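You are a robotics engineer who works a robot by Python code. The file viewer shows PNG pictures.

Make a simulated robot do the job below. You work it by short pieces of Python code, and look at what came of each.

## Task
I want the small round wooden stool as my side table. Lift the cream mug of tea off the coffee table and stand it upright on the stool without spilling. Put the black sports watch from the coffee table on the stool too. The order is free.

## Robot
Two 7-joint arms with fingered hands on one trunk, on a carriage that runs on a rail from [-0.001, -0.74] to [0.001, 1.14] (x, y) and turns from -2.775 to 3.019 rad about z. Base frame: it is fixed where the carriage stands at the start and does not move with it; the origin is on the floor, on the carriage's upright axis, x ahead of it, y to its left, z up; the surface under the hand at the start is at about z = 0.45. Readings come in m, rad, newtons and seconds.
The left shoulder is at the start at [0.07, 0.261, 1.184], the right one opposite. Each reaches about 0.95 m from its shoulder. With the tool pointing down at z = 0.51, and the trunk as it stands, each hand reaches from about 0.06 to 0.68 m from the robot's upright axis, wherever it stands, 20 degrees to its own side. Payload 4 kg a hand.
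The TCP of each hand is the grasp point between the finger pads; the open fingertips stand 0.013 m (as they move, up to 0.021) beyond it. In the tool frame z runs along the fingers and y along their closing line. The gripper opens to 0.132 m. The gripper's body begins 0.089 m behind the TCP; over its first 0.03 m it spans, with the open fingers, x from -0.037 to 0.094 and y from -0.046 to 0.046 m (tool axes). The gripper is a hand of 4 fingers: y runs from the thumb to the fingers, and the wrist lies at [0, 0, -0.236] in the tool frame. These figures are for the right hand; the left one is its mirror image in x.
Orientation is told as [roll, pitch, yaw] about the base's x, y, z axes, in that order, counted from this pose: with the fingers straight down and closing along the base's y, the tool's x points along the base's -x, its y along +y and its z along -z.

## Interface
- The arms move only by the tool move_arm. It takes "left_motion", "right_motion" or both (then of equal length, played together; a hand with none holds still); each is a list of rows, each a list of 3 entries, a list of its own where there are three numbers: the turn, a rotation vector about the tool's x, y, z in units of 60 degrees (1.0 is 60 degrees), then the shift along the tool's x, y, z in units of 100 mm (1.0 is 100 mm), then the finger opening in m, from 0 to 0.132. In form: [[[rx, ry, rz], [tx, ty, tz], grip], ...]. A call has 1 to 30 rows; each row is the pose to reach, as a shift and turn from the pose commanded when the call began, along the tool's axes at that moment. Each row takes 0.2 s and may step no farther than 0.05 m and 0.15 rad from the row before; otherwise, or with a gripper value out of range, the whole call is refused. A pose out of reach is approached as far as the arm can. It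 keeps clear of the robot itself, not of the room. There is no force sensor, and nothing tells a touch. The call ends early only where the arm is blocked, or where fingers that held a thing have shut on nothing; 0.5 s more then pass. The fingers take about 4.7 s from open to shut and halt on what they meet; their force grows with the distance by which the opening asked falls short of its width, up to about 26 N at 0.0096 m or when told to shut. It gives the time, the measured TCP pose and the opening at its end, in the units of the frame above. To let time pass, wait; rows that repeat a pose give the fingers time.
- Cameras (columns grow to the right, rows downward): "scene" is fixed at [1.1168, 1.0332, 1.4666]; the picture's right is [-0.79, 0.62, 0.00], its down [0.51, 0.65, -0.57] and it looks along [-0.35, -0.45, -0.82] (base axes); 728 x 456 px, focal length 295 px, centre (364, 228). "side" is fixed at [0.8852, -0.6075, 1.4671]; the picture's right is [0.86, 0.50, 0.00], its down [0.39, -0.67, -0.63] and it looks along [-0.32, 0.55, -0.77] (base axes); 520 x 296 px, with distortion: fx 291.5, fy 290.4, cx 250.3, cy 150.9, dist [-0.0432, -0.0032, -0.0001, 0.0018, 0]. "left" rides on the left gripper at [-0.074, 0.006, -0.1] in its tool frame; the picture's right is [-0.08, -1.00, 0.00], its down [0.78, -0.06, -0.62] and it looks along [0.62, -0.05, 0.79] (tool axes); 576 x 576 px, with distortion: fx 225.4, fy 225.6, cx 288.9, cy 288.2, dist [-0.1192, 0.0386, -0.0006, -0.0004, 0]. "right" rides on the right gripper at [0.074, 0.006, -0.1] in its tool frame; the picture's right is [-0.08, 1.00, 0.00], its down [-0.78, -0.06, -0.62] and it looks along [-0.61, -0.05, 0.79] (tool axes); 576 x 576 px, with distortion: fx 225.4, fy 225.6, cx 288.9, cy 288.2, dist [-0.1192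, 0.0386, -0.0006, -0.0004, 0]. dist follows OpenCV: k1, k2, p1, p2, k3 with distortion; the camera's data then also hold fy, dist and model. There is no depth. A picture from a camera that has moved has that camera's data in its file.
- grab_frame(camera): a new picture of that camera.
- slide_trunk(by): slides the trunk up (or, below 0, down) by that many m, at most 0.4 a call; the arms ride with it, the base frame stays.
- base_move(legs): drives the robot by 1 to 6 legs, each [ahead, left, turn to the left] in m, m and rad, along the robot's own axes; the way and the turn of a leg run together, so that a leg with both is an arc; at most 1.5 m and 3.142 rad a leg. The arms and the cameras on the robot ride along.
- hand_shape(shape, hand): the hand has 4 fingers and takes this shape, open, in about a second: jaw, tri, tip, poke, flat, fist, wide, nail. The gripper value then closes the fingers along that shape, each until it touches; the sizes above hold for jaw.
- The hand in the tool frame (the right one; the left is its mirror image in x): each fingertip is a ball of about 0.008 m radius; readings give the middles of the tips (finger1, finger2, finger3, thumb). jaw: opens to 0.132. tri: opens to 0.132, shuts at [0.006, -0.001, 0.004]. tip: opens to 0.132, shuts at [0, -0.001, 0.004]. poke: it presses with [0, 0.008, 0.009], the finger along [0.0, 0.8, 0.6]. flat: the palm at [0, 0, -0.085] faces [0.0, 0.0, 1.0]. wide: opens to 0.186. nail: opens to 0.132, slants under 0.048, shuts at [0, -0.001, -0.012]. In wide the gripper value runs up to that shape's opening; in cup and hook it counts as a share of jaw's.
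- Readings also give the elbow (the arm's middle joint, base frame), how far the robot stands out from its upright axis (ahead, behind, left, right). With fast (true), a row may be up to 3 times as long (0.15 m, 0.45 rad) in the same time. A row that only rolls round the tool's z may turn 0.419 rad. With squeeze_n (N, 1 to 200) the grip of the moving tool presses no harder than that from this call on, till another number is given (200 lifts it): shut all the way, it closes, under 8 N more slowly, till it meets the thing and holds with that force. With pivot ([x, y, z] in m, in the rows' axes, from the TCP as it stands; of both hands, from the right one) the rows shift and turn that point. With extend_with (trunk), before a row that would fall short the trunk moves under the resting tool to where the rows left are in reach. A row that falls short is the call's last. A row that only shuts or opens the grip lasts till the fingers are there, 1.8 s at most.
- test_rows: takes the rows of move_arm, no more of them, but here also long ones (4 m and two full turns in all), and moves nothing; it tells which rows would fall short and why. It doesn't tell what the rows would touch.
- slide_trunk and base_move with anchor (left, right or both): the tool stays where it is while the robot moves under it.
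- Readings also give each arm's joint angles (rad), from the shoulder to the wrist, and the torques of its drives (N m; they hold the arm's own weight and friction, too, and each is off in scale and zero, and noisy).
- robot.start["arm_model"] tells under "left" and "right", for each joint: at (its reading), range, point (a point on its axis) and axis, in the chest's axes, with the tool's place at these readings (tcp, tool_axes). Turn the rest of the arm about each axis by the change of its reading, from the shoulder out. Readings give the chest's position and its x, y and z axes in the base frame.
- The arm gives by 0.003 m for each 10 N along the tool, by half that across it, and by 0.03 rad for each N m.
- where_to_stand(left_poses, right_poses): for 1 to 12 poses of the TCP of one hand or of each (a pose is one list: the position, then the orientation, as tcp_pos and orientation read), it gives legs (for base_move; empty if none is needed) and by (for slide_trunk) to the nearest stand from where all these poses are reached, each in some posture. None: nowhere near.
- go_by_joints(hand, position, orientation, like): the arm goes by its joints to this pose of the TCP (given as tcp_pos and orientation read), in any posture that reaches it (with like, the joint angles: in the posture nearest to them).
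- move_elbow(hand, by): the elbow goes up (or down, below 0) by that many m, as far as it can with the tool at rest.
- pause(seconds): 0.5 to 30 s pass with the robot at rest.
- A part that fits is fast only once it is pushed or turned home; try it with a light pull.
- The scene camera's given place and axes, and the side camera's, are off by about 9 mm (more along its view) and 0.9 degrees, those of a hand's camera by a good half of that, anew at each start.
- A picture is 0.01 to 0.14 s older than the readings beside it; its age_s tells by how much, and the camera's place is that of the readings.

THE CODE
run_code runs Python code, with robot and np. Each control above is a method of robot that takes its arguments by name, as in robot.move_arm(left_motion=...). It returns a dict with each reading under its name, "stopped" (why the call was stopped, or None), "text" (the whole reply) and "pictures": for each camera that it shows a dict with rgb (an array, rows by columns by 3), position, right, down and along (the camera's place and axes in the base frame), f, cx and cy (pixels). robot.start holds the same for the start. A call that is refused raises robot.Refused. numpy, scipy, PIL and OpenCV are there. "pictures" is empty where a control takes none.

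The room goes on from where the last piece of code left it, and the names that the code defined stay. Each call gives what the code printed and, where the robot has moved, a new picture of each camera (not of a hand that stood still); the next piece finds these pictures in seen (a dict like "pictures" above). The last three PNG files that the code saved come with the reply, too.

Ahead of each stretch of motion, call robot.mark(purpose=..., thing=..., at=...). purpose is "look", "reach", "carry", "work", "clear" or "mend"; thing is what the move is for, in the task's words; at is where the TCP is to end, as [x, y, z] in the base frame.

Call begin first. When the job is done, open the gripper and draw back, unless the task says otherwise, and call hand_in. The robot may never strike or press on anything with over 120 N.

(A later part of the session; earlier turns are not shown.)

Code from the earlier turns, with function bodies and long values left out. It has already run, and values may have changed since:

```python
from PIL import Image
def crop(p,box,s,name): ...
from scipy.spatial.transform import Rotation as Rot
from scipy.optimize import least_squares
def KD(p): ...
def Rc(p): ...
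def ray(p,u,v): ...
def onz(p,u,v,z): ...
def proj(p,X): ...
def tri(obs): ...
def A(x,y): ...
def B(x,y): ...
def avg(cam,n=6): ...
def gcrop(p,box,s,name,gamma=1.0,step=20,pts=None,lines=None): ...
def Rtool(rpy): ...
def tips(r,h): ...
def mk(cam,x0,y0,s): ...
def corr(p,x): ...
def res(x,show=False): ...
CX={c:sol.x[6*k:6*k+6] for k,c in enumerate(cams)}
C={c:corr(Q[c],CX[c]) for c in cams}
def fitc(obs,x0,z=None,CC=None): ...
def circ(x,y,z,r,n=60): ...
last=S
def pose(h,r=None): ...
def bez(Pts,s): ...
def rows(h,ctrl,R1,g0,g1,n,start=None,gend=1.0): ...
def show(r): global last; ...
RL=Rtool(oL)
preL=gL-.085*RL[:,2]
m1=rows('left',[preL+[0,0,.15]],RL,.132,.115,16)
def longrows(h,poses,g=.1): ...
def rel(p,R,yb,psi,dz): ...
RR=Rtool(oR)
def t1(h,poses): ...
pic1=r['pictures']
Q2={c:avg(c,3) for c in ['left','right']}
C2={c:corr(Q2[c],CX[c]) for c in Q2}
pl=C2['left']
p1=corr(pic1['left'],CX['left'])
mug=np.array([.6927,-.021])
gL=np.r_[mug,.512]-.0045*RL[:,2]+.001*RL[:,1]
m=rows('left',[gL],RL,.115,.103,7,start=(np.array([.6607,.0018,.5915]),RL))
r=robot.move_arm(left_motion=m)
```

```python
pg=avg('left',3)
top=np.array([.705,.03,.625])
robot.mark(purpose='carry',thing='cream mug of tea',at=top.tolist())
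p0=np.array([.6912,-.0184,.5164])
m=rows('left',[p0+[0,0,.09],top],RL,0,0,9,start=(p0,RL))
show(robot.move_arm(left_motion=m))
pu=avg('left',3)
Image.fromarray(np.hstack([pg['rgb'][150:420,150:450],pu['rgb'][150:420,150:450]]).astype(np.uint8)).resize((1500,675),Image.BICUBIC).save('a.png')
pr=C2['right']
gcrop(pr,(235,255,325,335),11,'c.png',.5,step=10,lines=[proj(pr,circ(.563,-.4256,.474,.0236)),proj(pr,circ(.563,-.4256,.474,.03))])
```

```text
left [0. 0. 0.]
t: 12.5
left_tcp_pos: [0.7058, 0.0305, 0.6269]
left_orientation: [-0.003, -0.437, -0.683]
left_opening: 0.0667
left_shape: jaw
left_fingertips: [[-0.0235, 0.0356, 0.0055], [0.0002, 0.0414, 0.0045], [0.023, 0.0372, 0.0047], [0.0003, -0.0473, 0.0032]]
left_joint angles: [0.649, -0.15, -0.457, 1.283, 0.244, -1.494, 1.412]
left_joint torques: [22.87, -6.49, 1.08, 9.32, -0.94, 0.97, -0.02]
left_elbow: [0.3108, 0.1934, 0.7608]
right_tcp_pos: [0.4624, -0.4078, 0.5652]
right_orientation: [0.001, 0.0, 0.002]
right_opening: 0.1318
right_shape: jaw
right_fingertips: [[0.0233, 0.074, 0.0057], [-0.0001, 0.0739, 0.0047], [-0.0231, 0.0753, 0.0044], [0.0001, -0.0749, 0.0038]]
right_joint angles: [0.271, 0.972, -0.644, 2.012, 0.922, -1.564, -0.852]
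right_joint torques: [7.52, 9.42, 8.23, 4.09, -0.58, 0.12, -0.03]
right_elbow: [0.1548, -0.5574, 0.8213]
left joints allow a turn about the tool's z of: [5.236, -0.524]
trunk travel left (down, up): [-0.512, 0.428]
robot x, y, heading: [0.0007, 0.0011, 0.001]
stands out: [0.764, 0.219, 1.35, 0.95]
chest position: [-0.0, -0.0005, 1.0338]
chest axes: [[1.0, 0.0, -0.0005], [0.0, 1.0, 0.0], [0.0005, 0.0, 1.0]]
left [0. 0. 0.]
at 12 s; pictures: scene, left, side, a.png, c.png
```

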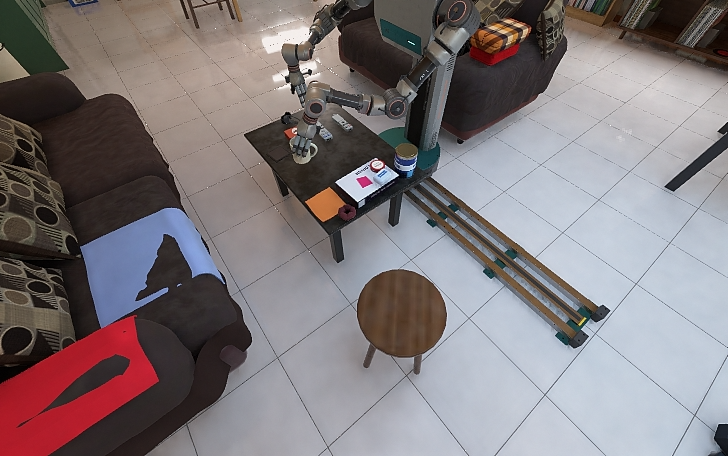

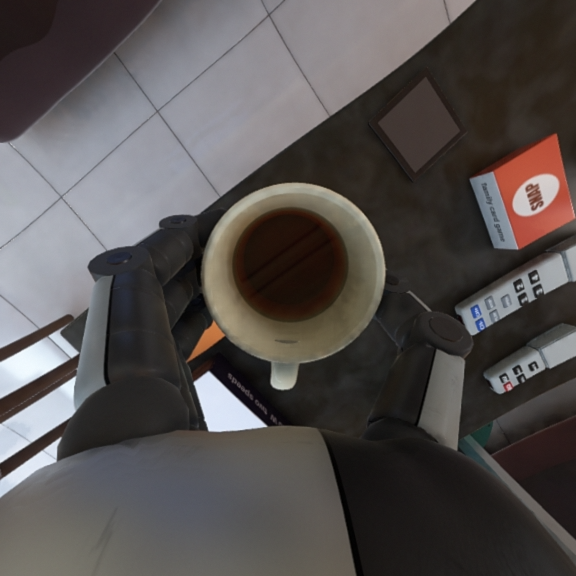

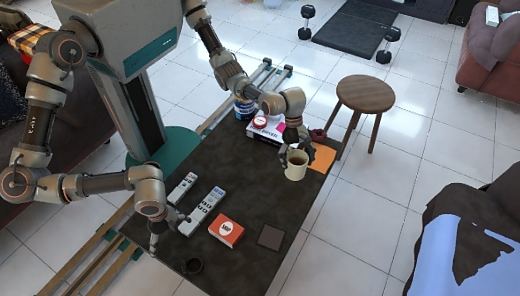

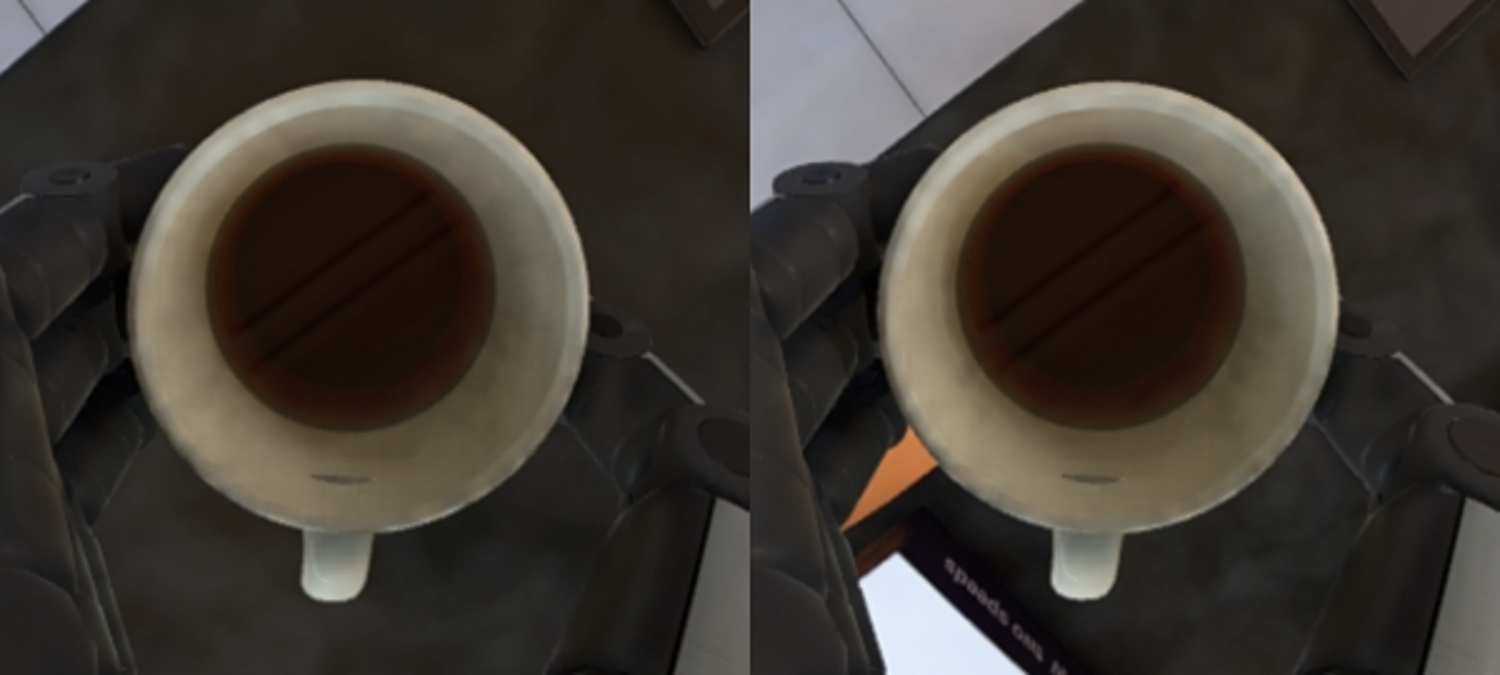

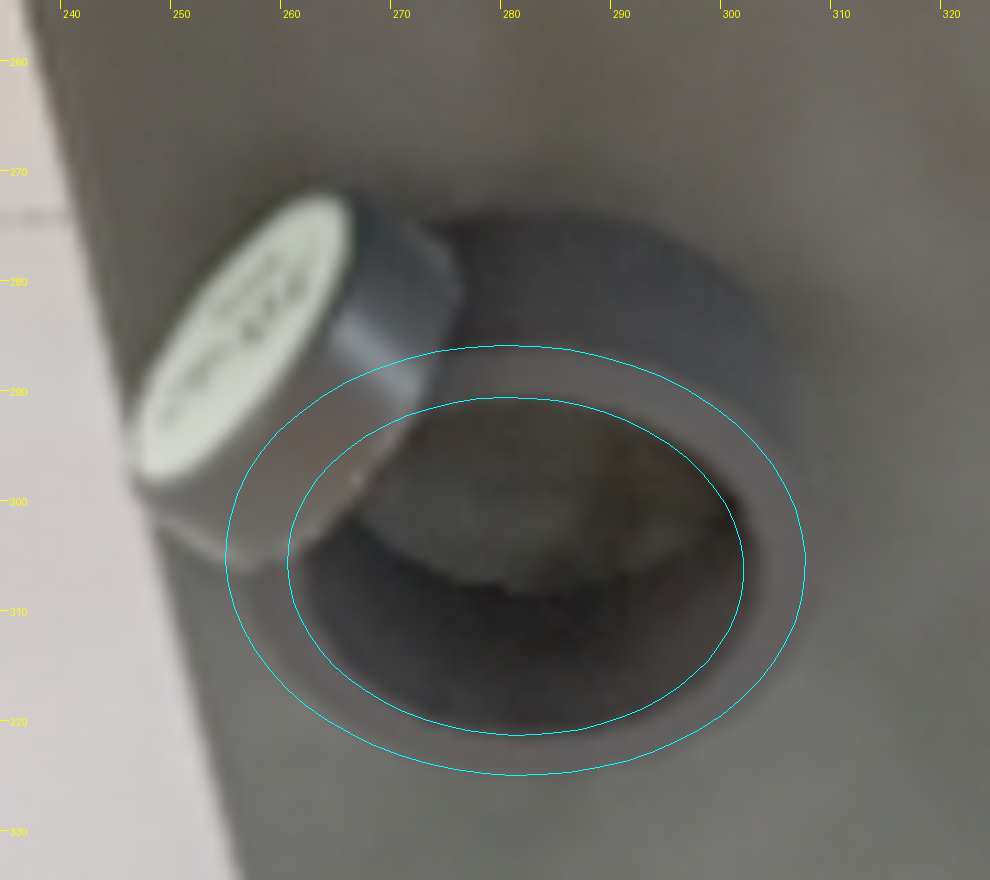

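```python
def rows(h,ctrl,R1,g0,g1,n,start=None,gend=1.0,rend=1.0,rbeg=0.0):
    p0,R0=start or pose(h)
    if R1 is None: R1=R0
    ss=np.linspace(0,1,400); path=np.array([bez([p0]+list(ctrl),s) for s in ss])
    L=np.r_[0,np.cumsum(np.linalg.norm(np.diff(path,axis=0),axis=1))]
    rv=Rot.from_matrix(R0.T@R1).as_rotvec(); out=[]
    ease=lambda t:.5-.5*np.cos(np.pi*np.clip(t,0,1))
    for k in range(1,n+1):
        p=np.array([np.interp(ease(k/n)*L[-1],L,path[:,i]) for i in range(3)])
        out.append([(rv*ease((k/n-rbeg)/(rend-rbeg))/np.radians(60)).tolist(),(R0.T@(p-p0)/.1).tolist(),float(g0+(g1-g0)*min(1,k/n/gend))])
    return out
w=np.array([.5625,-.4248]); gR=np.r_[w,.4695]+.001*RR[:,1]
m=rows('right',[np.r_[gR[:2],.57],np.r_[gR[:2],.56],gR],RR,.132,.09,14,gend=.7,rend=.62)
p0,R0=pose('right')
W=np.array([p0+R0@np.array(x[1])*.1 for x in m]); print(W)
t=robot.test_rows(right_motion=m)['text']; print(t)
assert 'every row is in reach' in t and np.all(np.linalg.norm(W[W[:,2]<.51,:2]-gR[:2],axis=1)<.004)
robot.mark(purpose='reach',thing='black sports watch',at=gR.tolist())
show(robot.move_arm(right_motion=m))
```

```text
[[ 0.4646 -0.4082  0.5653]
 [ 0.4711 -0.4092  0.5656]
 [ 0.4815 -0.4109  0.566 ]
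 [ 0.4953 -0.4132  0.5662]
 [ 0.5119 -0.4159  0.5657]
 [ 0.5302 -0.4189  0.5632]
 [ 0.5476 -0.4217  0.5548]
 [ 0.5575 -0.4233  0.5381]
 [ 0.5606 -0.4239  0.5197]
 [ 0.5616 -0.424   0.5029]
 [ 0.5618 -0.424   0.4888]
 [ 0.5618 -0.4241  0.4783]
 [ 0.5618 -0.4241  0.4717]
 [ 0.5618 -0.4241  0.4695]]
every row is in reach
right fingertips at the last pose, as now bent (base frame): [[0.495, -0.385, 0.465], [0.512, -0.37, 0.465], [0.529, -0.354, 0.465], [0.612, -0.481, 0.466]]
t: 15.5
left_tcp_pos: [0.7059, 0.0303, 0.6267]
left_orientation: [-0.003, -0.437, -0.683]
left_opening: 0.0667
left_shape: jaw
left_fingertips: [[-0.0235, 0.0356, 0.0055], [0.0002, 0.0414, 0.0045], [0.023, 0.0372, 0.0047], [0.0003, -0.0473, 0.0032]]
left_joint angles: [0.649, -0.152, -0.457, 1.283, 0.243, -1.494, 1.414]
left_joint torques: [22.06, -5.64, 1.52, 9.58, -0.96, 0.9, -0.04]
left_elbow: [0.3108, 0.1934, 0.7608]
right_tcp_pos: [0.5623, -0.4254, 0.4691]
right_orientation: [-0.002, -0.001, 0.728]
right_opening: 0.0879
right_shape: jaw
right_fingertips: [[0.0232, 0.0527, 0.0056], [0.0005, 0.0533, 0.0051], [-0.0226, 0.0533, 0.005], [0.0004, -0.0547, 0.0039]]
right_joint angles: [0.548, 0.747, -0.892, 1.415, 0.906, -1.349, -1.808]
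right_joint torques: [10.71, 8.08, 7.81, 4.02, -0.59, 0.12, -0.01]
right_elbow: [0.2365, -0.4938, 0.7977]
right joints allow a turn about the tool's z of: [5.934, -1.222]
trunk travel left (down, up): [-0.512, 0.428]
robot x, y, heading: [0.0007, 0.0011, 0.001]
stands out: [0.764, 0.218, 1.35, 0.95]
chest position: [0.0001, -0.0005, 1.0338]
chest axes: [[1.0, 0.0, -0.0006], [0.0, 1.0, 0.0], [0.0006, 0.0, 1.0]]
at 16 s; pictures: scene, right, side
```

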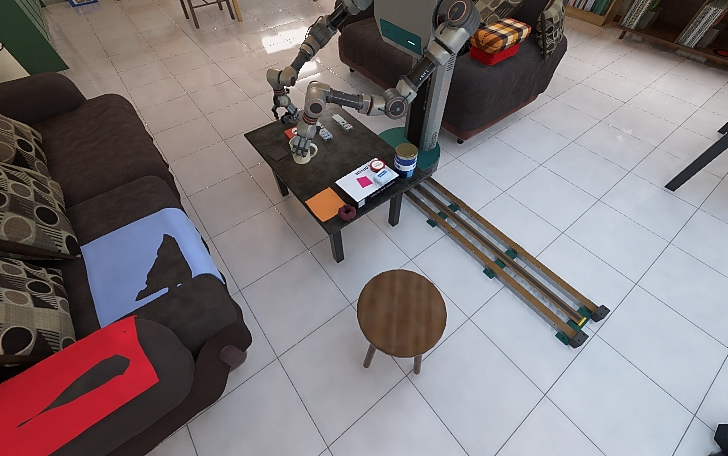

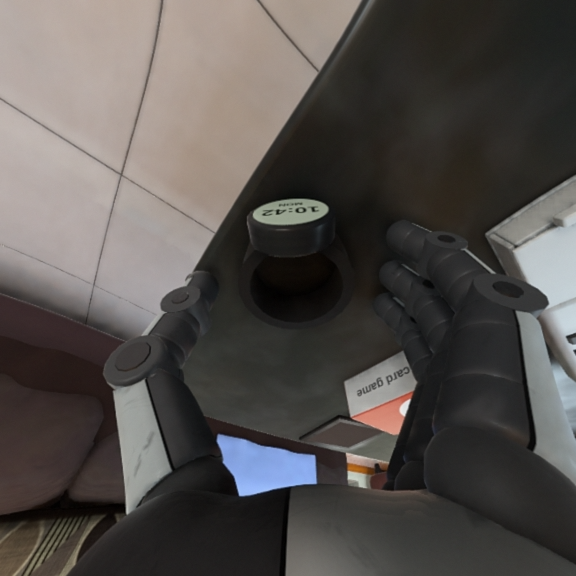

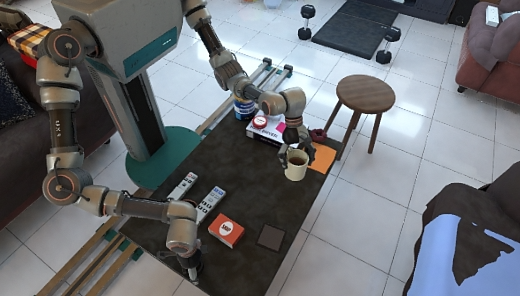

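```python
pw0=avg('right',3)
show(robot.move_arm(right_motion=[[[0,0,0],[0,0,0],0.0]],squeeze_n=10)); r_w=last
pw1=avg('right',3)
a=np.hstack([pw0['rgb'][170:380,160:440],pw1['rgb'][170:380,160:440]])
Image.fromarray(((a/255)**.55*255).astype(np.uint8)).resize((1680,630),Image.BICUBIC).save('a.png')
```

```text
right [0. 0. 0.]
t: 18.6
left_tcp_pos: [0.7059, 0.0303, 0.6267]
left_orientation: [-0.003, -0.437, -0.683]
left_opening: 0.0667
left_shape: jaw
left_fingertips: [[-0.0235, 0.0356, 0.0055], [0.0002, 0.0414, 0.0045], [0.023, 0.0372, 0.0047], [0.0003, -0.0473, 0.0032]]
left_joint angles: [0.649, -0.152, -0.457, 1.283, 0.243, -1.494, 1.412]
left_joint torques: [22.62, -5.67, 1.41, 9.46, -0.99, 0.87, 0.0]
left_elbow: [0.3108, 0.1934, 0.7608]
right_tcp_pos: [0.5622, -0.4255, 0.4692]
right_orientation: [-0.002, -0.003, 0.728]
right_opening: 0.0494
right_shape: jaw
right_fingertips: [[0.0223, 0.0249, 0.0043], [0.0004, 0.0334, 0.0046], [-0.0233, 0.0229, 0.0048], [0.0003, -0.0396, 0.0029]]
right_joint angles: [0.548, 0.747, -0.892, 1.417, 0.906, -1.347, -1.808]
right_joint torques: [10.69, 7.24, 7.88, 3.92, -0.57, 0.15, -0.07]
right_elbow: [0.2365, -0.4938, 0.7977]
right joints allow a turn about the tool's z of: [5.934, -1.222]
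trunk travel left (down, up): [-0.512, 0.428]
robot x, y, heading: [0.0007, 0.0011, 0.001]
stands out: [0.764, 0.219, 1.35, 0.95]
chest position: [0.0001, -0.0005, 1.0338]
chest axes: [[1.0, 0.0, -0.0006], [0.0, 1.0, 0.0], [0.0006, 0.0, 1.0]]
right [0. 0. 0.]
at 19 s; pictures: scene, right, side, a.png
```

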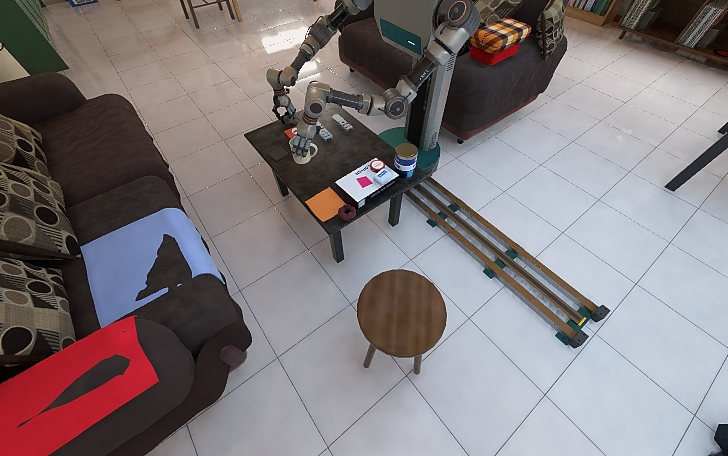

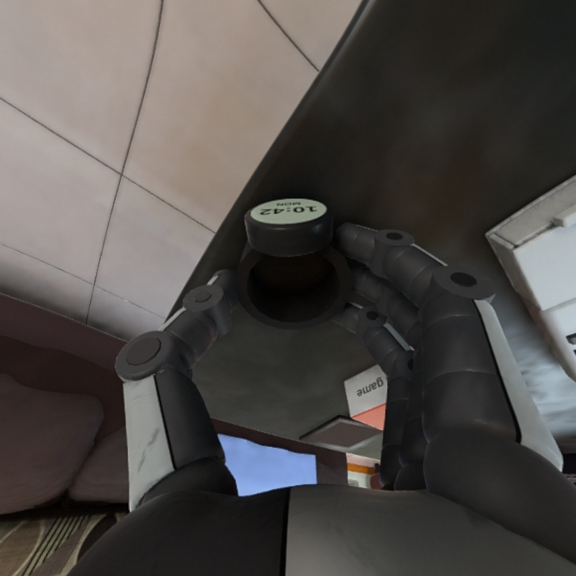

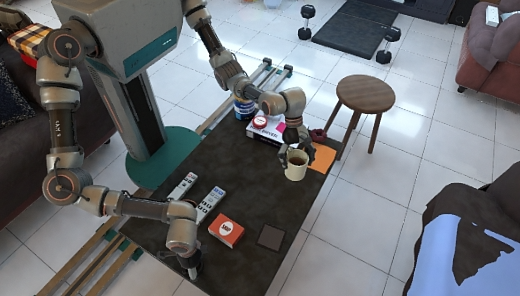

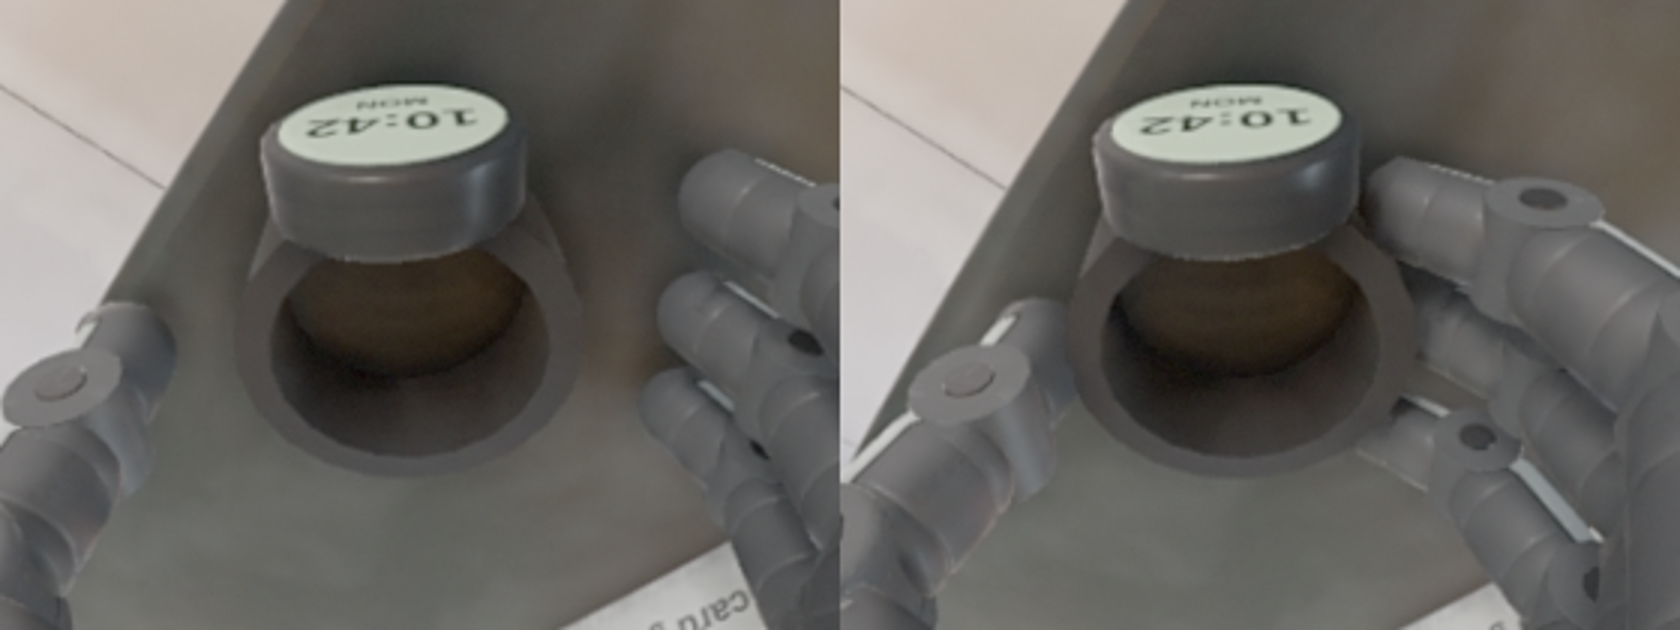

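```python
topR=np.array([.58,-.44,.585])
robot.mark(purpose='carry',thing='black sports watch',at=topR.tolist())
p0,R0=pose('right')
show(robot.move_arm(right_motion=rows('right',[p0+[0,0,.09],topR],None,0,0,7)))
```

```text
t: 20.5
left_tcp_pos: [0.7059, 0.0303, 0.6267]
left_orientation: [-0.002, -0.434, -0.681]
left_opening: 0.0667
left_shape: jaw
left_fingertips: [[-0.0235, 0.0356, 0.0055], [0.0002, 0.0414, 0.0045], [0.023, 0.0372, 0.0047], [0.0003, -0.0473, 0.0032]]
left_joint angles: [0.649, -0.152, -0.457, 1.283, 0.243, -1.494, 1.414]
left_joint torques: [22.45, -5.5, 1.12, 9.64, -1.03, 0.92, 0.0]
left_elbow: [0.3108, 0.1934, 0.7608]
right_tcp_pos: [0.5808, -0.4394, 0.5858]
right_orientation: [-0.002, -0.003, 0.73]
right_opening: 0.0495
right_shape: jaw
right_fingertips: [[0.0223, 0.0249, 0.0043], [0.0004, 0.0334, 0.0046], [-0.0233, 0.0229, 0.0048], [0.0003, -0.0396, 0.0029]]
right_joint angles: [0.66, 0.85, -0.819, 1.599, 1.019, -1.567, -1.772]
right_joint torques: [12.07, 8.68, 9.19, 3.37, -0.58, -0.02, -0.03]
right_elbow: [0.2475, -0.526, 0.8397]
right joints allow a turn about the tool's z of: [5.934, -1.222]
trunk travel left (down, up): [-0.512, 0.428]
robot x, y, heading: [0.0007, 0.0011, 0.001]
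stands out: [0.764, 0.218, 1.35, 0.95]
chest position: [0.0002, -0.0005, 1.0338]
chest axes: [[1.0, 0.0, -0.0006], [0.0, 1.0, 0.0], [0.0006, 0.0, 1.0]]
at 21 s; pictures: scene, right, side
```

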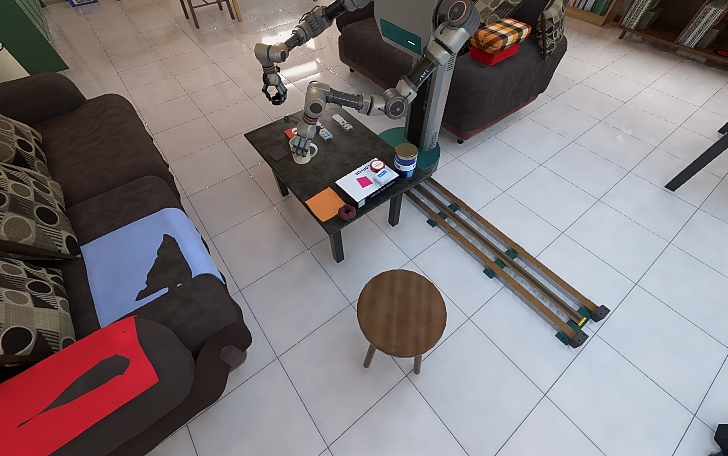

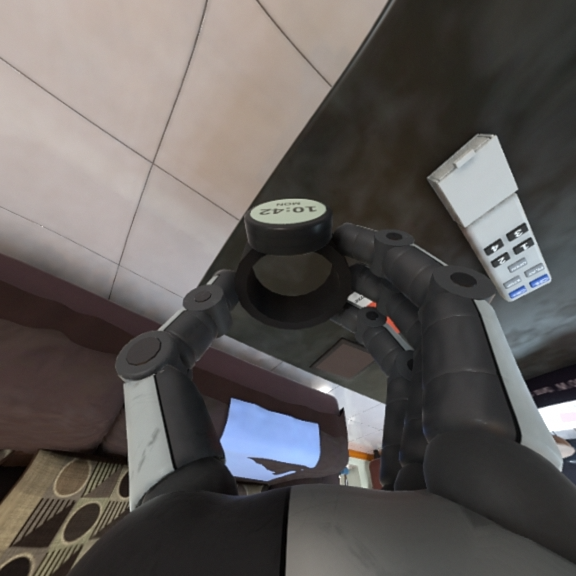

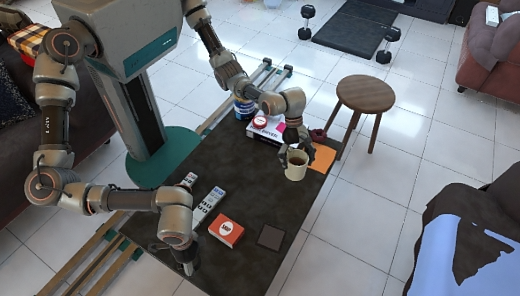

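```python
robot.mark(purpose='carry',thing='cream mug of tea',at=[.78,.865,.516])
show(robot.base_move(legs=[[0,.66,0]]))
```

```text
t: 23.0
left_tcp_pos: [0.7052, 0.1107, 0.6259]
left_orientation: [-0.003, -0.438, -0.683]
left_opening: 0.0667
left_shape: jaw
left_fingertips: [[-0.0235, 0.0356, 0.0055], [0.0002, 0.0414, 0.0045], [0.023, 0.0372, 0.0047], [0.0003, -0.0473, 0.0032]]
left_joint angles: [0.649, -0.152, -0.457, 1.283, 0.243, -1.494, 1.414]
left_joint torques: [22.54, -5.92, 1.1, 9.35, -1.08, 0.85, 0.03]
left_elbow: [0.3154, 0.2742, 0.759]
right_tcp_pos: [0.5808, -0.3573, 0.5853]
right_orientation: [-0.003, -0.003, 0.728]
right_opening: 0.0117
right_shape: jaw
right_fingertips: [[0.0228, 0.0027, 0.0031], [0.0001, 0.0116, 0.0027], [-0.0228, 0.0007, 0.0034], [-0.0003, -0.0142, -0.0002]]
right_joint angles: [0.66, 0.85, -0.819, 1.6, 1.019, -1.567, -1.772]
right_joint torques: [11.23, 8.03, 8.91, 3.61, -0.59, 0.15, -0.03]
right_elbow: [0.2477, -0.4456, 0.8389]
trunk travel left (down, up): [-0.511, 0.429]
robot x, y, heading: [0.0005, 0.0812, 0.001]
stands out: [0.764, 0.218, 1.268, 1.032]
chest position: [0.0007, 0.0819, 1.0338]
chest axes: [[1.0, -0.0003, -0.0005], [0.0003, 1.0, -0.0002], [0.0005, 0.0002, 1.0]]
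stopped in leg 1: the held thing left the tool; the commanded pose is now the measured one
at 23 s; pictures: scene, right, left, side
```

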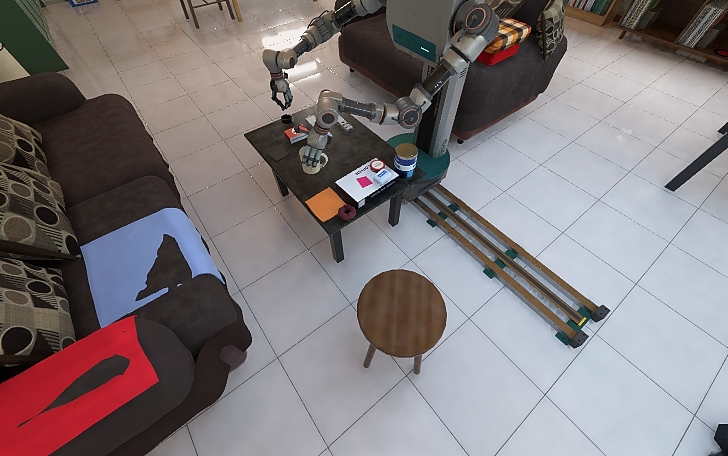

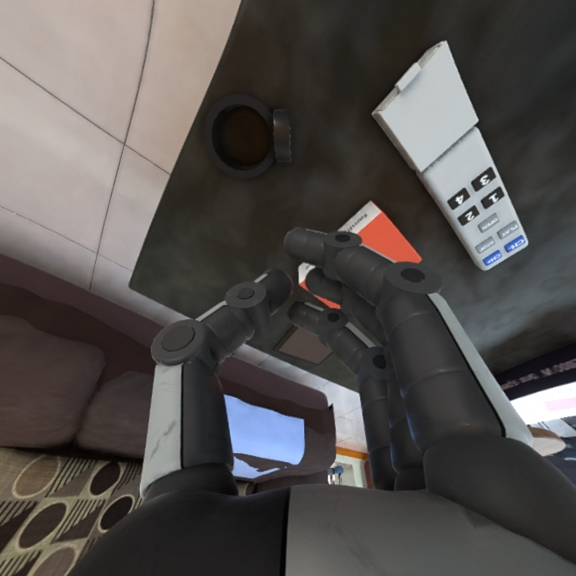

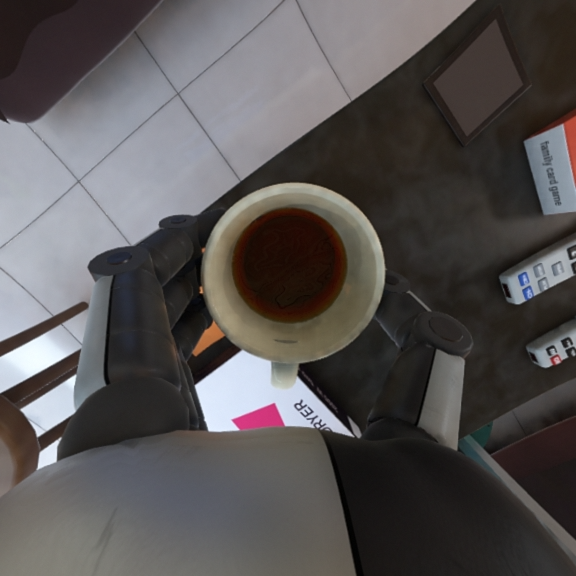

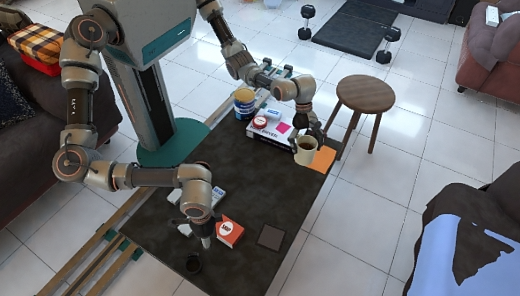

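```python
Q3={c:avg(c,4) for c in ['right','side','scene']}
C3={c:corr(Q3[c],CX[c]) for c in Q3}
gcrop(C3['right'],(190,75,310,195),8,'a.png',.5,step=10)
gcrop(C3['side'],(172,245,216,283),20,'b.png',.5,step=5)
gcrop(pw0,(225,185,370,340),6,'c.png',.5,step=10)
r=robot.grab_frame(camera='right'); print(r['text'])
```

```text
right [0. 0. 0.]
side [0. 0. 0.]
scene [0. 0. 0.]
taken
at 25 s; pictures: a.png, b.png, c.png
```

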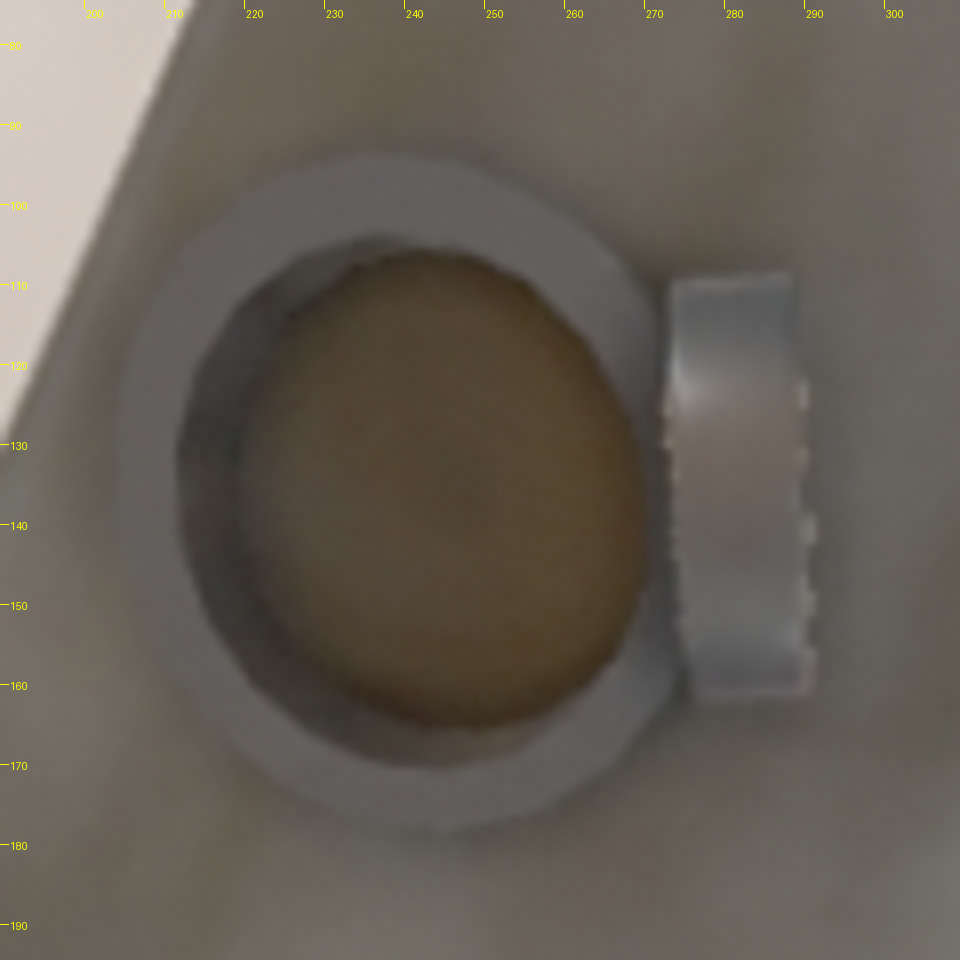

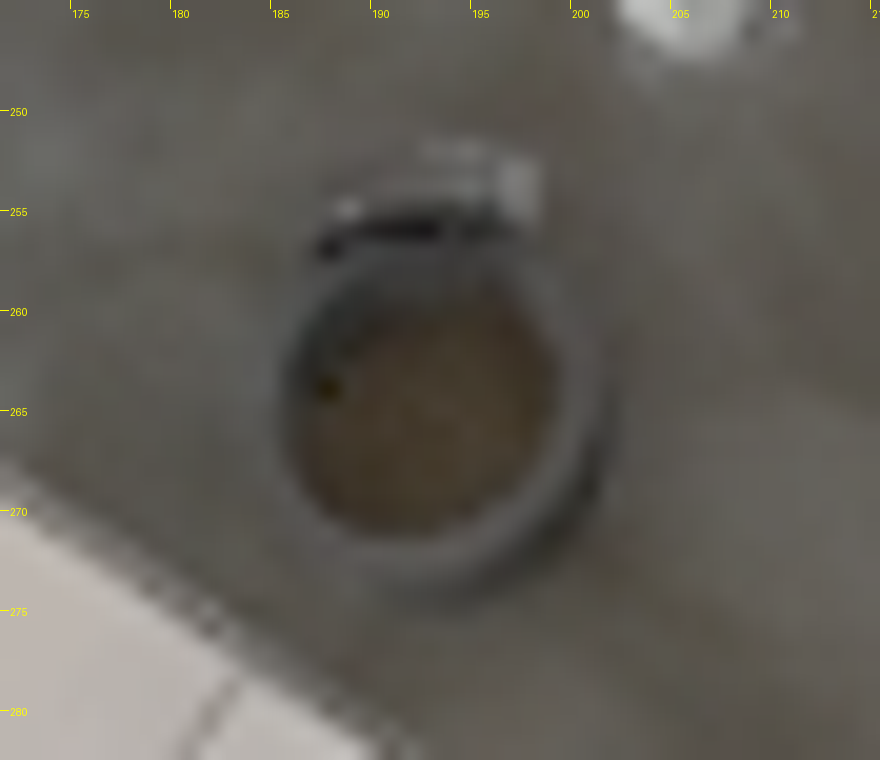

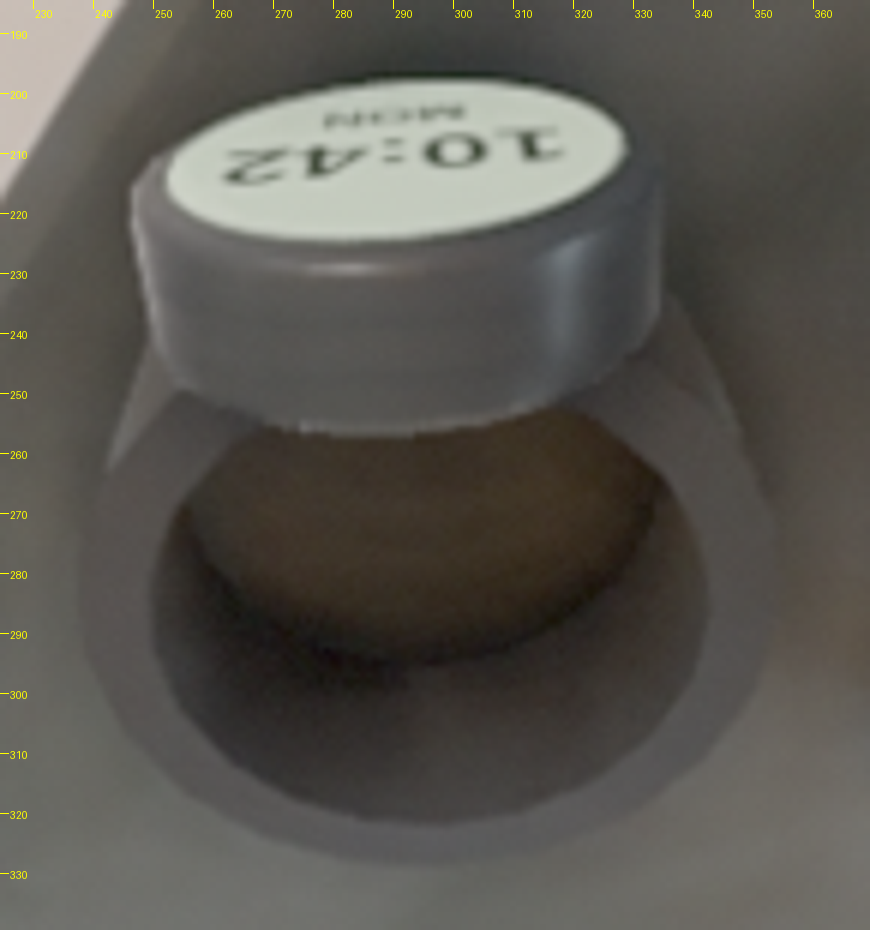

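```python
cw0=corr(pw0,CX['right'])
def mp(p,x0,y0,s): return lambda x,y:(p,x0+x/s-.5,y0+y/s-.5)
a0=mp(cw0,225,185,6);a2=mp(C2['right'],235,255,11);a1=mp(C['right'],250,210,14);s1=mp(C['side'],172,248,22);a3=mp(C3['right'],190,75,8);s3=mp(C3['side'],172,245,20)
# (pose index, level +1 top / -1 bottom, radius 0 inner / 1 outer, obs)
O=[]
def add(k,l,rr,f,pts): O.extend([(k,l,rr,f(*p)) for p in pts])
add(0,1,0,a0,[(178,505),(150,600),(175,705),(250,780),(340,815),(430,824),(540,803),(640,748),(700,660),(707,580),(665,480),(590,420)])
add(0,1,1,a0,[(80,570),(100,700),(190,800),(300,850),(430,866),(560,842),(690,770),(765,650),(775,540)])
add(0,-1,0,a0,[(215,570),(300,635),(430,665),(540,635),(625,565)])
add(0,1,0,a2,[(303,560),(350,670),(440,725),(540,735),(660,705),(745,630),(762,560),(720,470),(620,408),(520,393)])
add(0,-1,0,a2,[(375,530),(450,578),(540,595),(640,575),(710,530)])
add(0,-1,1,a2,[(480,212),(560,208),(660,230),(740,280)])
add(0,1,0,a1,[(293,480),(320,590),(400,660),(490,682),(600,650),(670,580),(693,490),(660,400),(580,340),(490,322)])
add(0,-1,0,a1,[(335,515),(410,570),(490,588),(580,568),(660,510)])
add(0,1,0,s1,[(350,320),(400,255),(500,215),(590,250),(638,350),(610,450),(550,505),(470,525),(390,500)])
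add(1,1,0,a3,[(177,470),(200,360),(270,275),(380,234),(500,268),(580,340),(635,440),(640,610),(590,700),(520,752),(430,770),(330,745),(240,670),(190,570)])
add(1,1,1,a3,[(118,450),(150,290),(250,190),(380,152),(500,177),(600,240),(640,735),(550,805),(440,831),(310,803),(200,720),(135,600)])
add(1,-1,0,a3,[(240,480),(270,350),(350,270),(430,250),(265,600),(350,695),(460,728)])
add(1,1,0,s3,[(280,400),(300,490),(390,540),(490,512),(550,430),(555,360),(515,290),(320,305)])
def wpose(x,k):
    c=np.array([x[2*k],x[2*k+1],x[4]]); ph=PH[k]; t=x[5]
    d=np.array([np.cos(ph)*np.cos(t),np.sin(ph)*np.cos(t),np.sin(t)]); n=np.array([-np.cos(ph)*np.sin(t),-np.sin(ph)*np.sin(t),np.cos(t)])
    return c,d,n
cs=[onz(*a3(*p),.47) for p in [(672,280),(792,273),(812,693),(692,701)]]
print(np.array(cs)); e=(cs[2]+cs[3]-cs[0]-cs[1]); print('case width',np.linalg.norm(e)/2,'dir',np.degrees(np.arctan2(e[1],e[0]))+90)
PH=[np.radians(222),np.arctan2(e[1],e[0])+np.pi/2]
def f(x):
    r=[]
    for k,l,rr,(p,u,v) in O:
        c,d,n=wpose(x,k); c=c+n*l*x[8]/2; o,dd=ray(p,u,v); X=o+dd*((c-o)@n)/(dd@n)
        r.append((np.linalg.norm(X-c)-x[6+rr])/(.0003+.001*np.linalg.norm(c-o)))
    return r
s=least_squares(f,[.563,-.425,.56,-.428,.465,.1,.0236,.03,.02],x_scale=.01); print(s.x,np.std(s.fun))
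wx=s.x; print('case centre rel',np.mean(cs,0)-wpose(wx,1)[0]); print('old tips',tips(r_w,'right'))
```

```text
[[ 0.5238 -0.4177  0.47  ]
 [ 0.5162 -0.4087  0.47  ]
 [ 0.5453 -0.3838  0.47  ]
 [ 0.5538 -0.3937  0.47  ]]
case width 0.03838932768164772 dir 129.6124066955624
[ 0.5603 -0.4245  0.5561 -0.4265  0.4645  0.0339  0.0241  0.0303  0.0225] 1.6419891792435746
case centre rel [-0.0213  0.0255  0.0055]
old tips [[ 0.529  -0.4217  0.4648]
 [ 0.5397 -0.4008  0.4645]
 [ 0.5644 -0.3929  0.4644]
 [ 0.5883 -0.4553  0.4664]]
at 25 s; pictures: none, as the robot has not moved
```

```python
import glob
print(sorted(glob.glob('*.png')))
cw1=corr(pw1,CX['right'])
Tw=tips(r_w,'right')
cc=least_squares(lambda x:np.linalg.norm(Tw[:,:2]-x[:2],axis=1)-x[2],[.56,-.42,.037]).x; print('ring centre by tips',cc)
gcrop(cw1,(180,180,420,360),5,'a.png',.5,pts=proj(cw1,Tw),lines=[proj(cw1,circ(cc[0],cc[1],.476,.0241))])
p=C3['right']; gcrop(p,(140,60,460,400),3,'b.png',.6)
gcrop(C3['side'],(150,90,360,296),5,'c.png',.7)
```

```text
['a.png', 'b.png', 'c.png']
ring centre by tips [ 0.564  -0.4285  0.0361]
at 25 s; pictures: a.png, b.png, c.png
```

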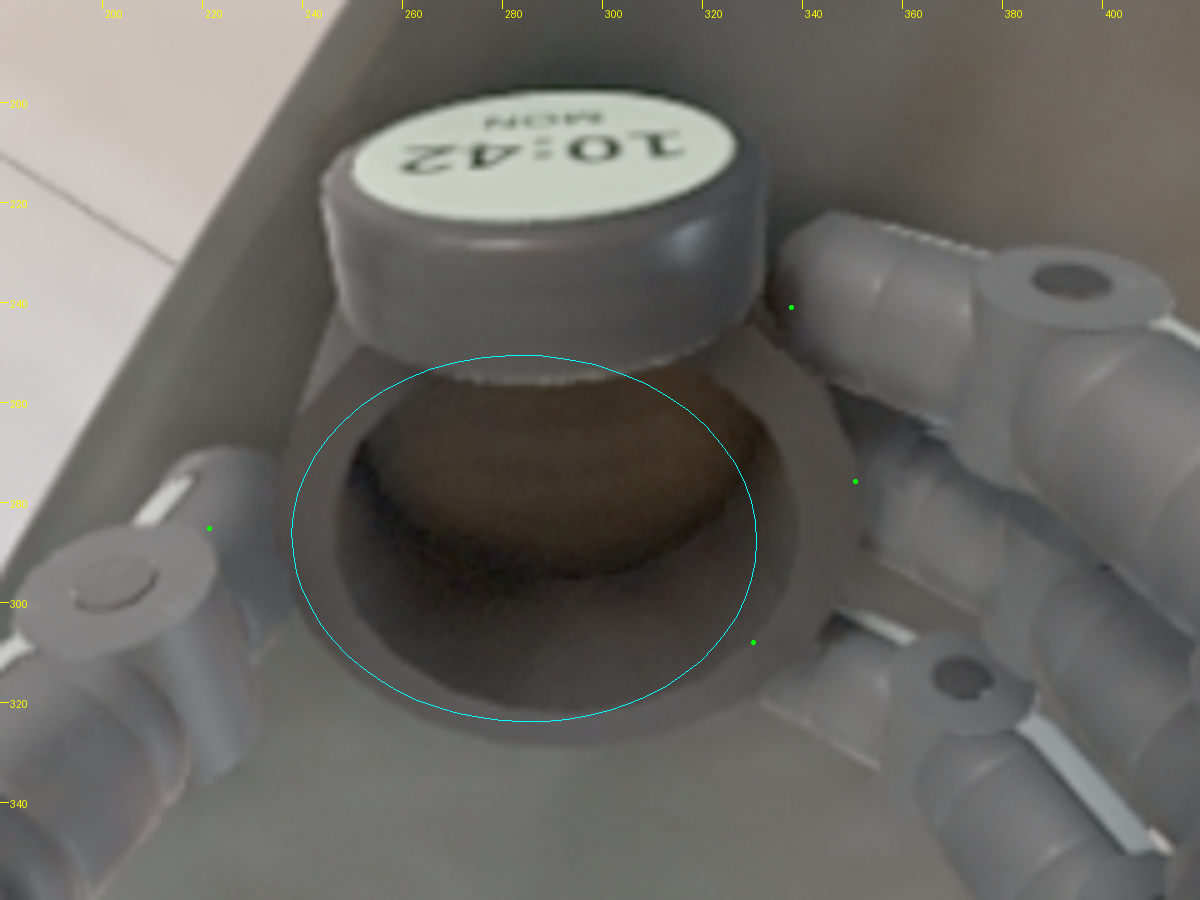

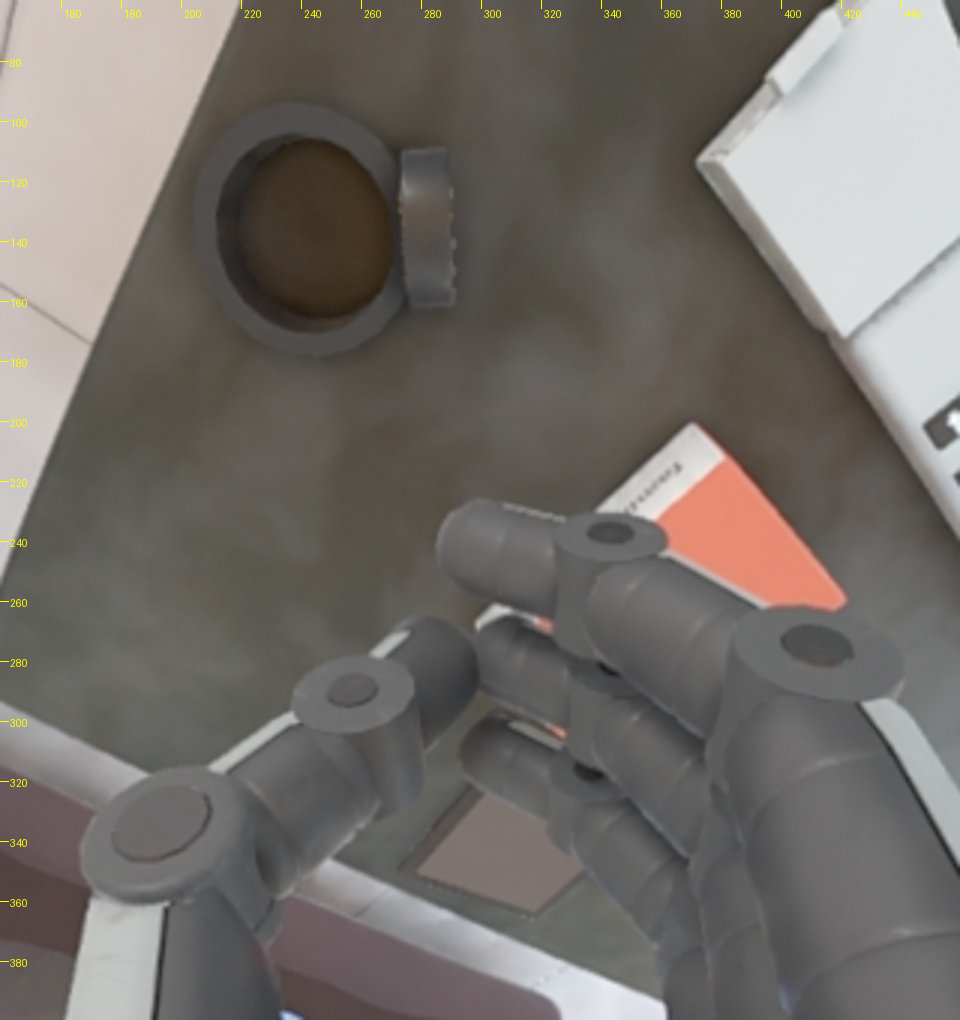

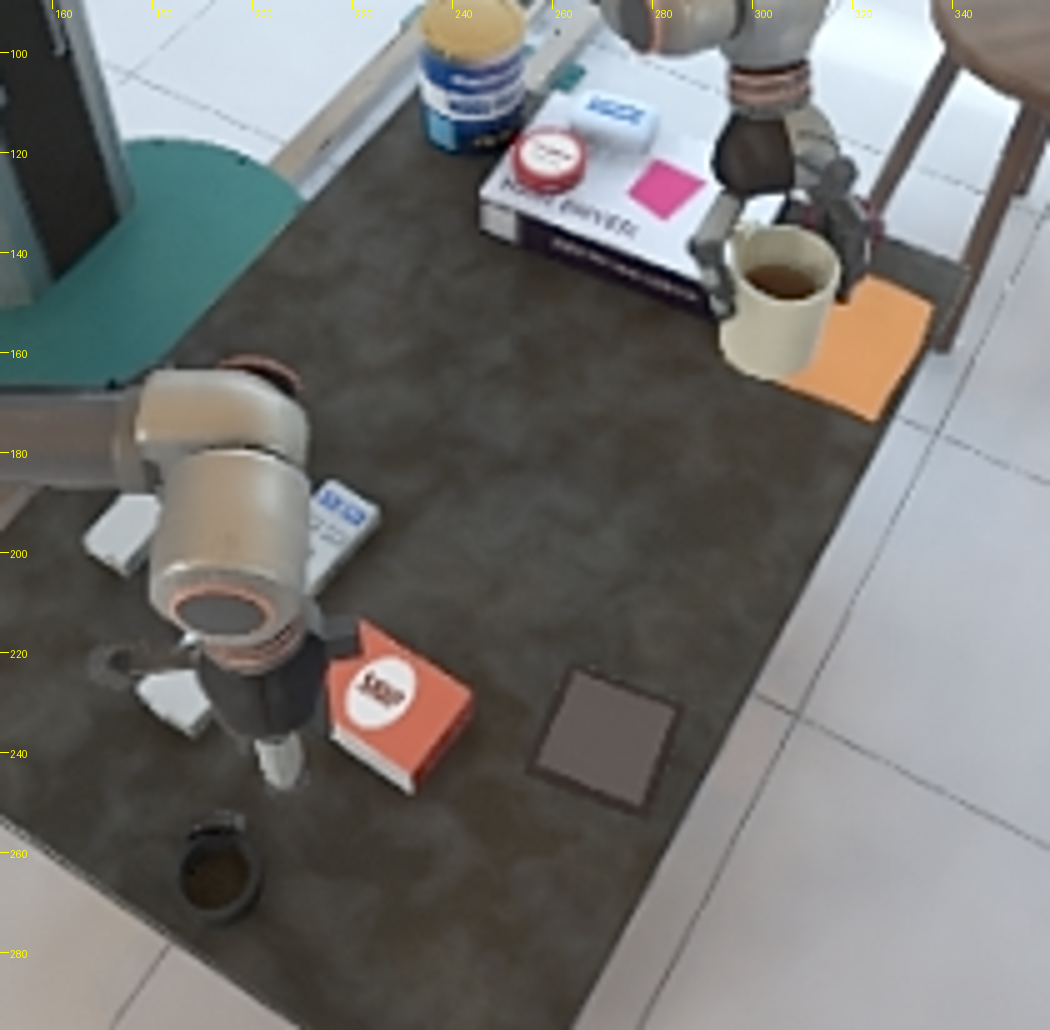

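```python
CX['right']=CX['right'].copy(); CX['right'][3]-=.0043
w=np.array([.5587,-.4296]); RR=Rtool([0,0,np.radians(-49)])
gR=np.r_[w,.467]+.002*RR[:,1]
pre=gR+[0,0,.05]
m=rows('right',[np.r_[gR[:2],.58],pre],RR,.015,.09,17,gend=.85)
t=robot.test_rows(right_motion=m)['text']; print(t); assert 'every row is in reach' in t
robot.mark(purpose='mend',thing='black sports watch',at=gR.tolist())
show(robot.move_arm(right_motion=m))
p=corr(avg('right',3),CX['right'])
gcrop(p,(200,140,400,320),5,'a.png',.5,lines=[proj(p,circ(w[0],w[1],.476,.0241))])
```

```text
every row is in reach
right fingertips at the last pose, as now bent (base frame): [[0.546, -0.41, 0.514], [0.564, -0.425, 0.513], [0.577, -0.444, 0.513], [0.553, -0.434, 0.515]]
t: 28.2
left_tcp_pos: [0.7052, 0.1108, 0.626]
left_orientation: [-0.003, -0.438, -0.683]
left_opening: 0.0667
left_shape: jaw
left_fingertips: [[-0.0235, 0.0356, 0.0055], [0.0002, 0.0414, 0.0045], [0.023, 0.0372, 0.0047], [0.0003, -0.0473, 0.0032]]
left_joint angles: [0.649, -0.152, -0.457, 1.283, 0.243, -1.494, 1.412]
left_joint torques: [22.07, -5.67, 1.3, 9.33, -1.04, 0.89, 0.03]
left_elbow: [0.3154, 0.2742, 0.759]
right_tcp_pos: [0.5607, -0.4282, 0.5174]
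right_orientation: [-0.001, 0.0, -0.857]
right_opening: 0.0862
right_shape: jaw
right_fingertips: [[0.0238, 0.0525, 0.0045], [0.0001, 0.0528, 0.0051], [-0.0228, 0.0532, 0.0044], [-0.0003, -0.0542, 0.0041]]
right_joint angles: [0.468, 0.766, -0.56, 1.391, 0.873, -1.508, -0.459]
right_joint torques: [10.93, 9.85, 7.67, 4.05, -0.59, 0.03, 0.02]
right_elbow: [0.2203, -0.4238, 0.7966]
right joints allow a turn about the tool's z of: [4.538, -2.618]
trunk travel left (down, up): [-0.511, 0.429]
robot x, y, heading: [0.0005, 0.0812, 0.001]
stands out: [0.764, 0.219, 1.268, 1.032]
chest position: [0.0006, 0.0818, 1.0338]
chest axes: [[1.0, -0.0002, -0.0004], [0.0002, 1.0, 0.0], [0.0004, 0.0, 1.0]]
right [0. 0. 0.]
at 28 s; pictures: scene, right, side, a.png
```

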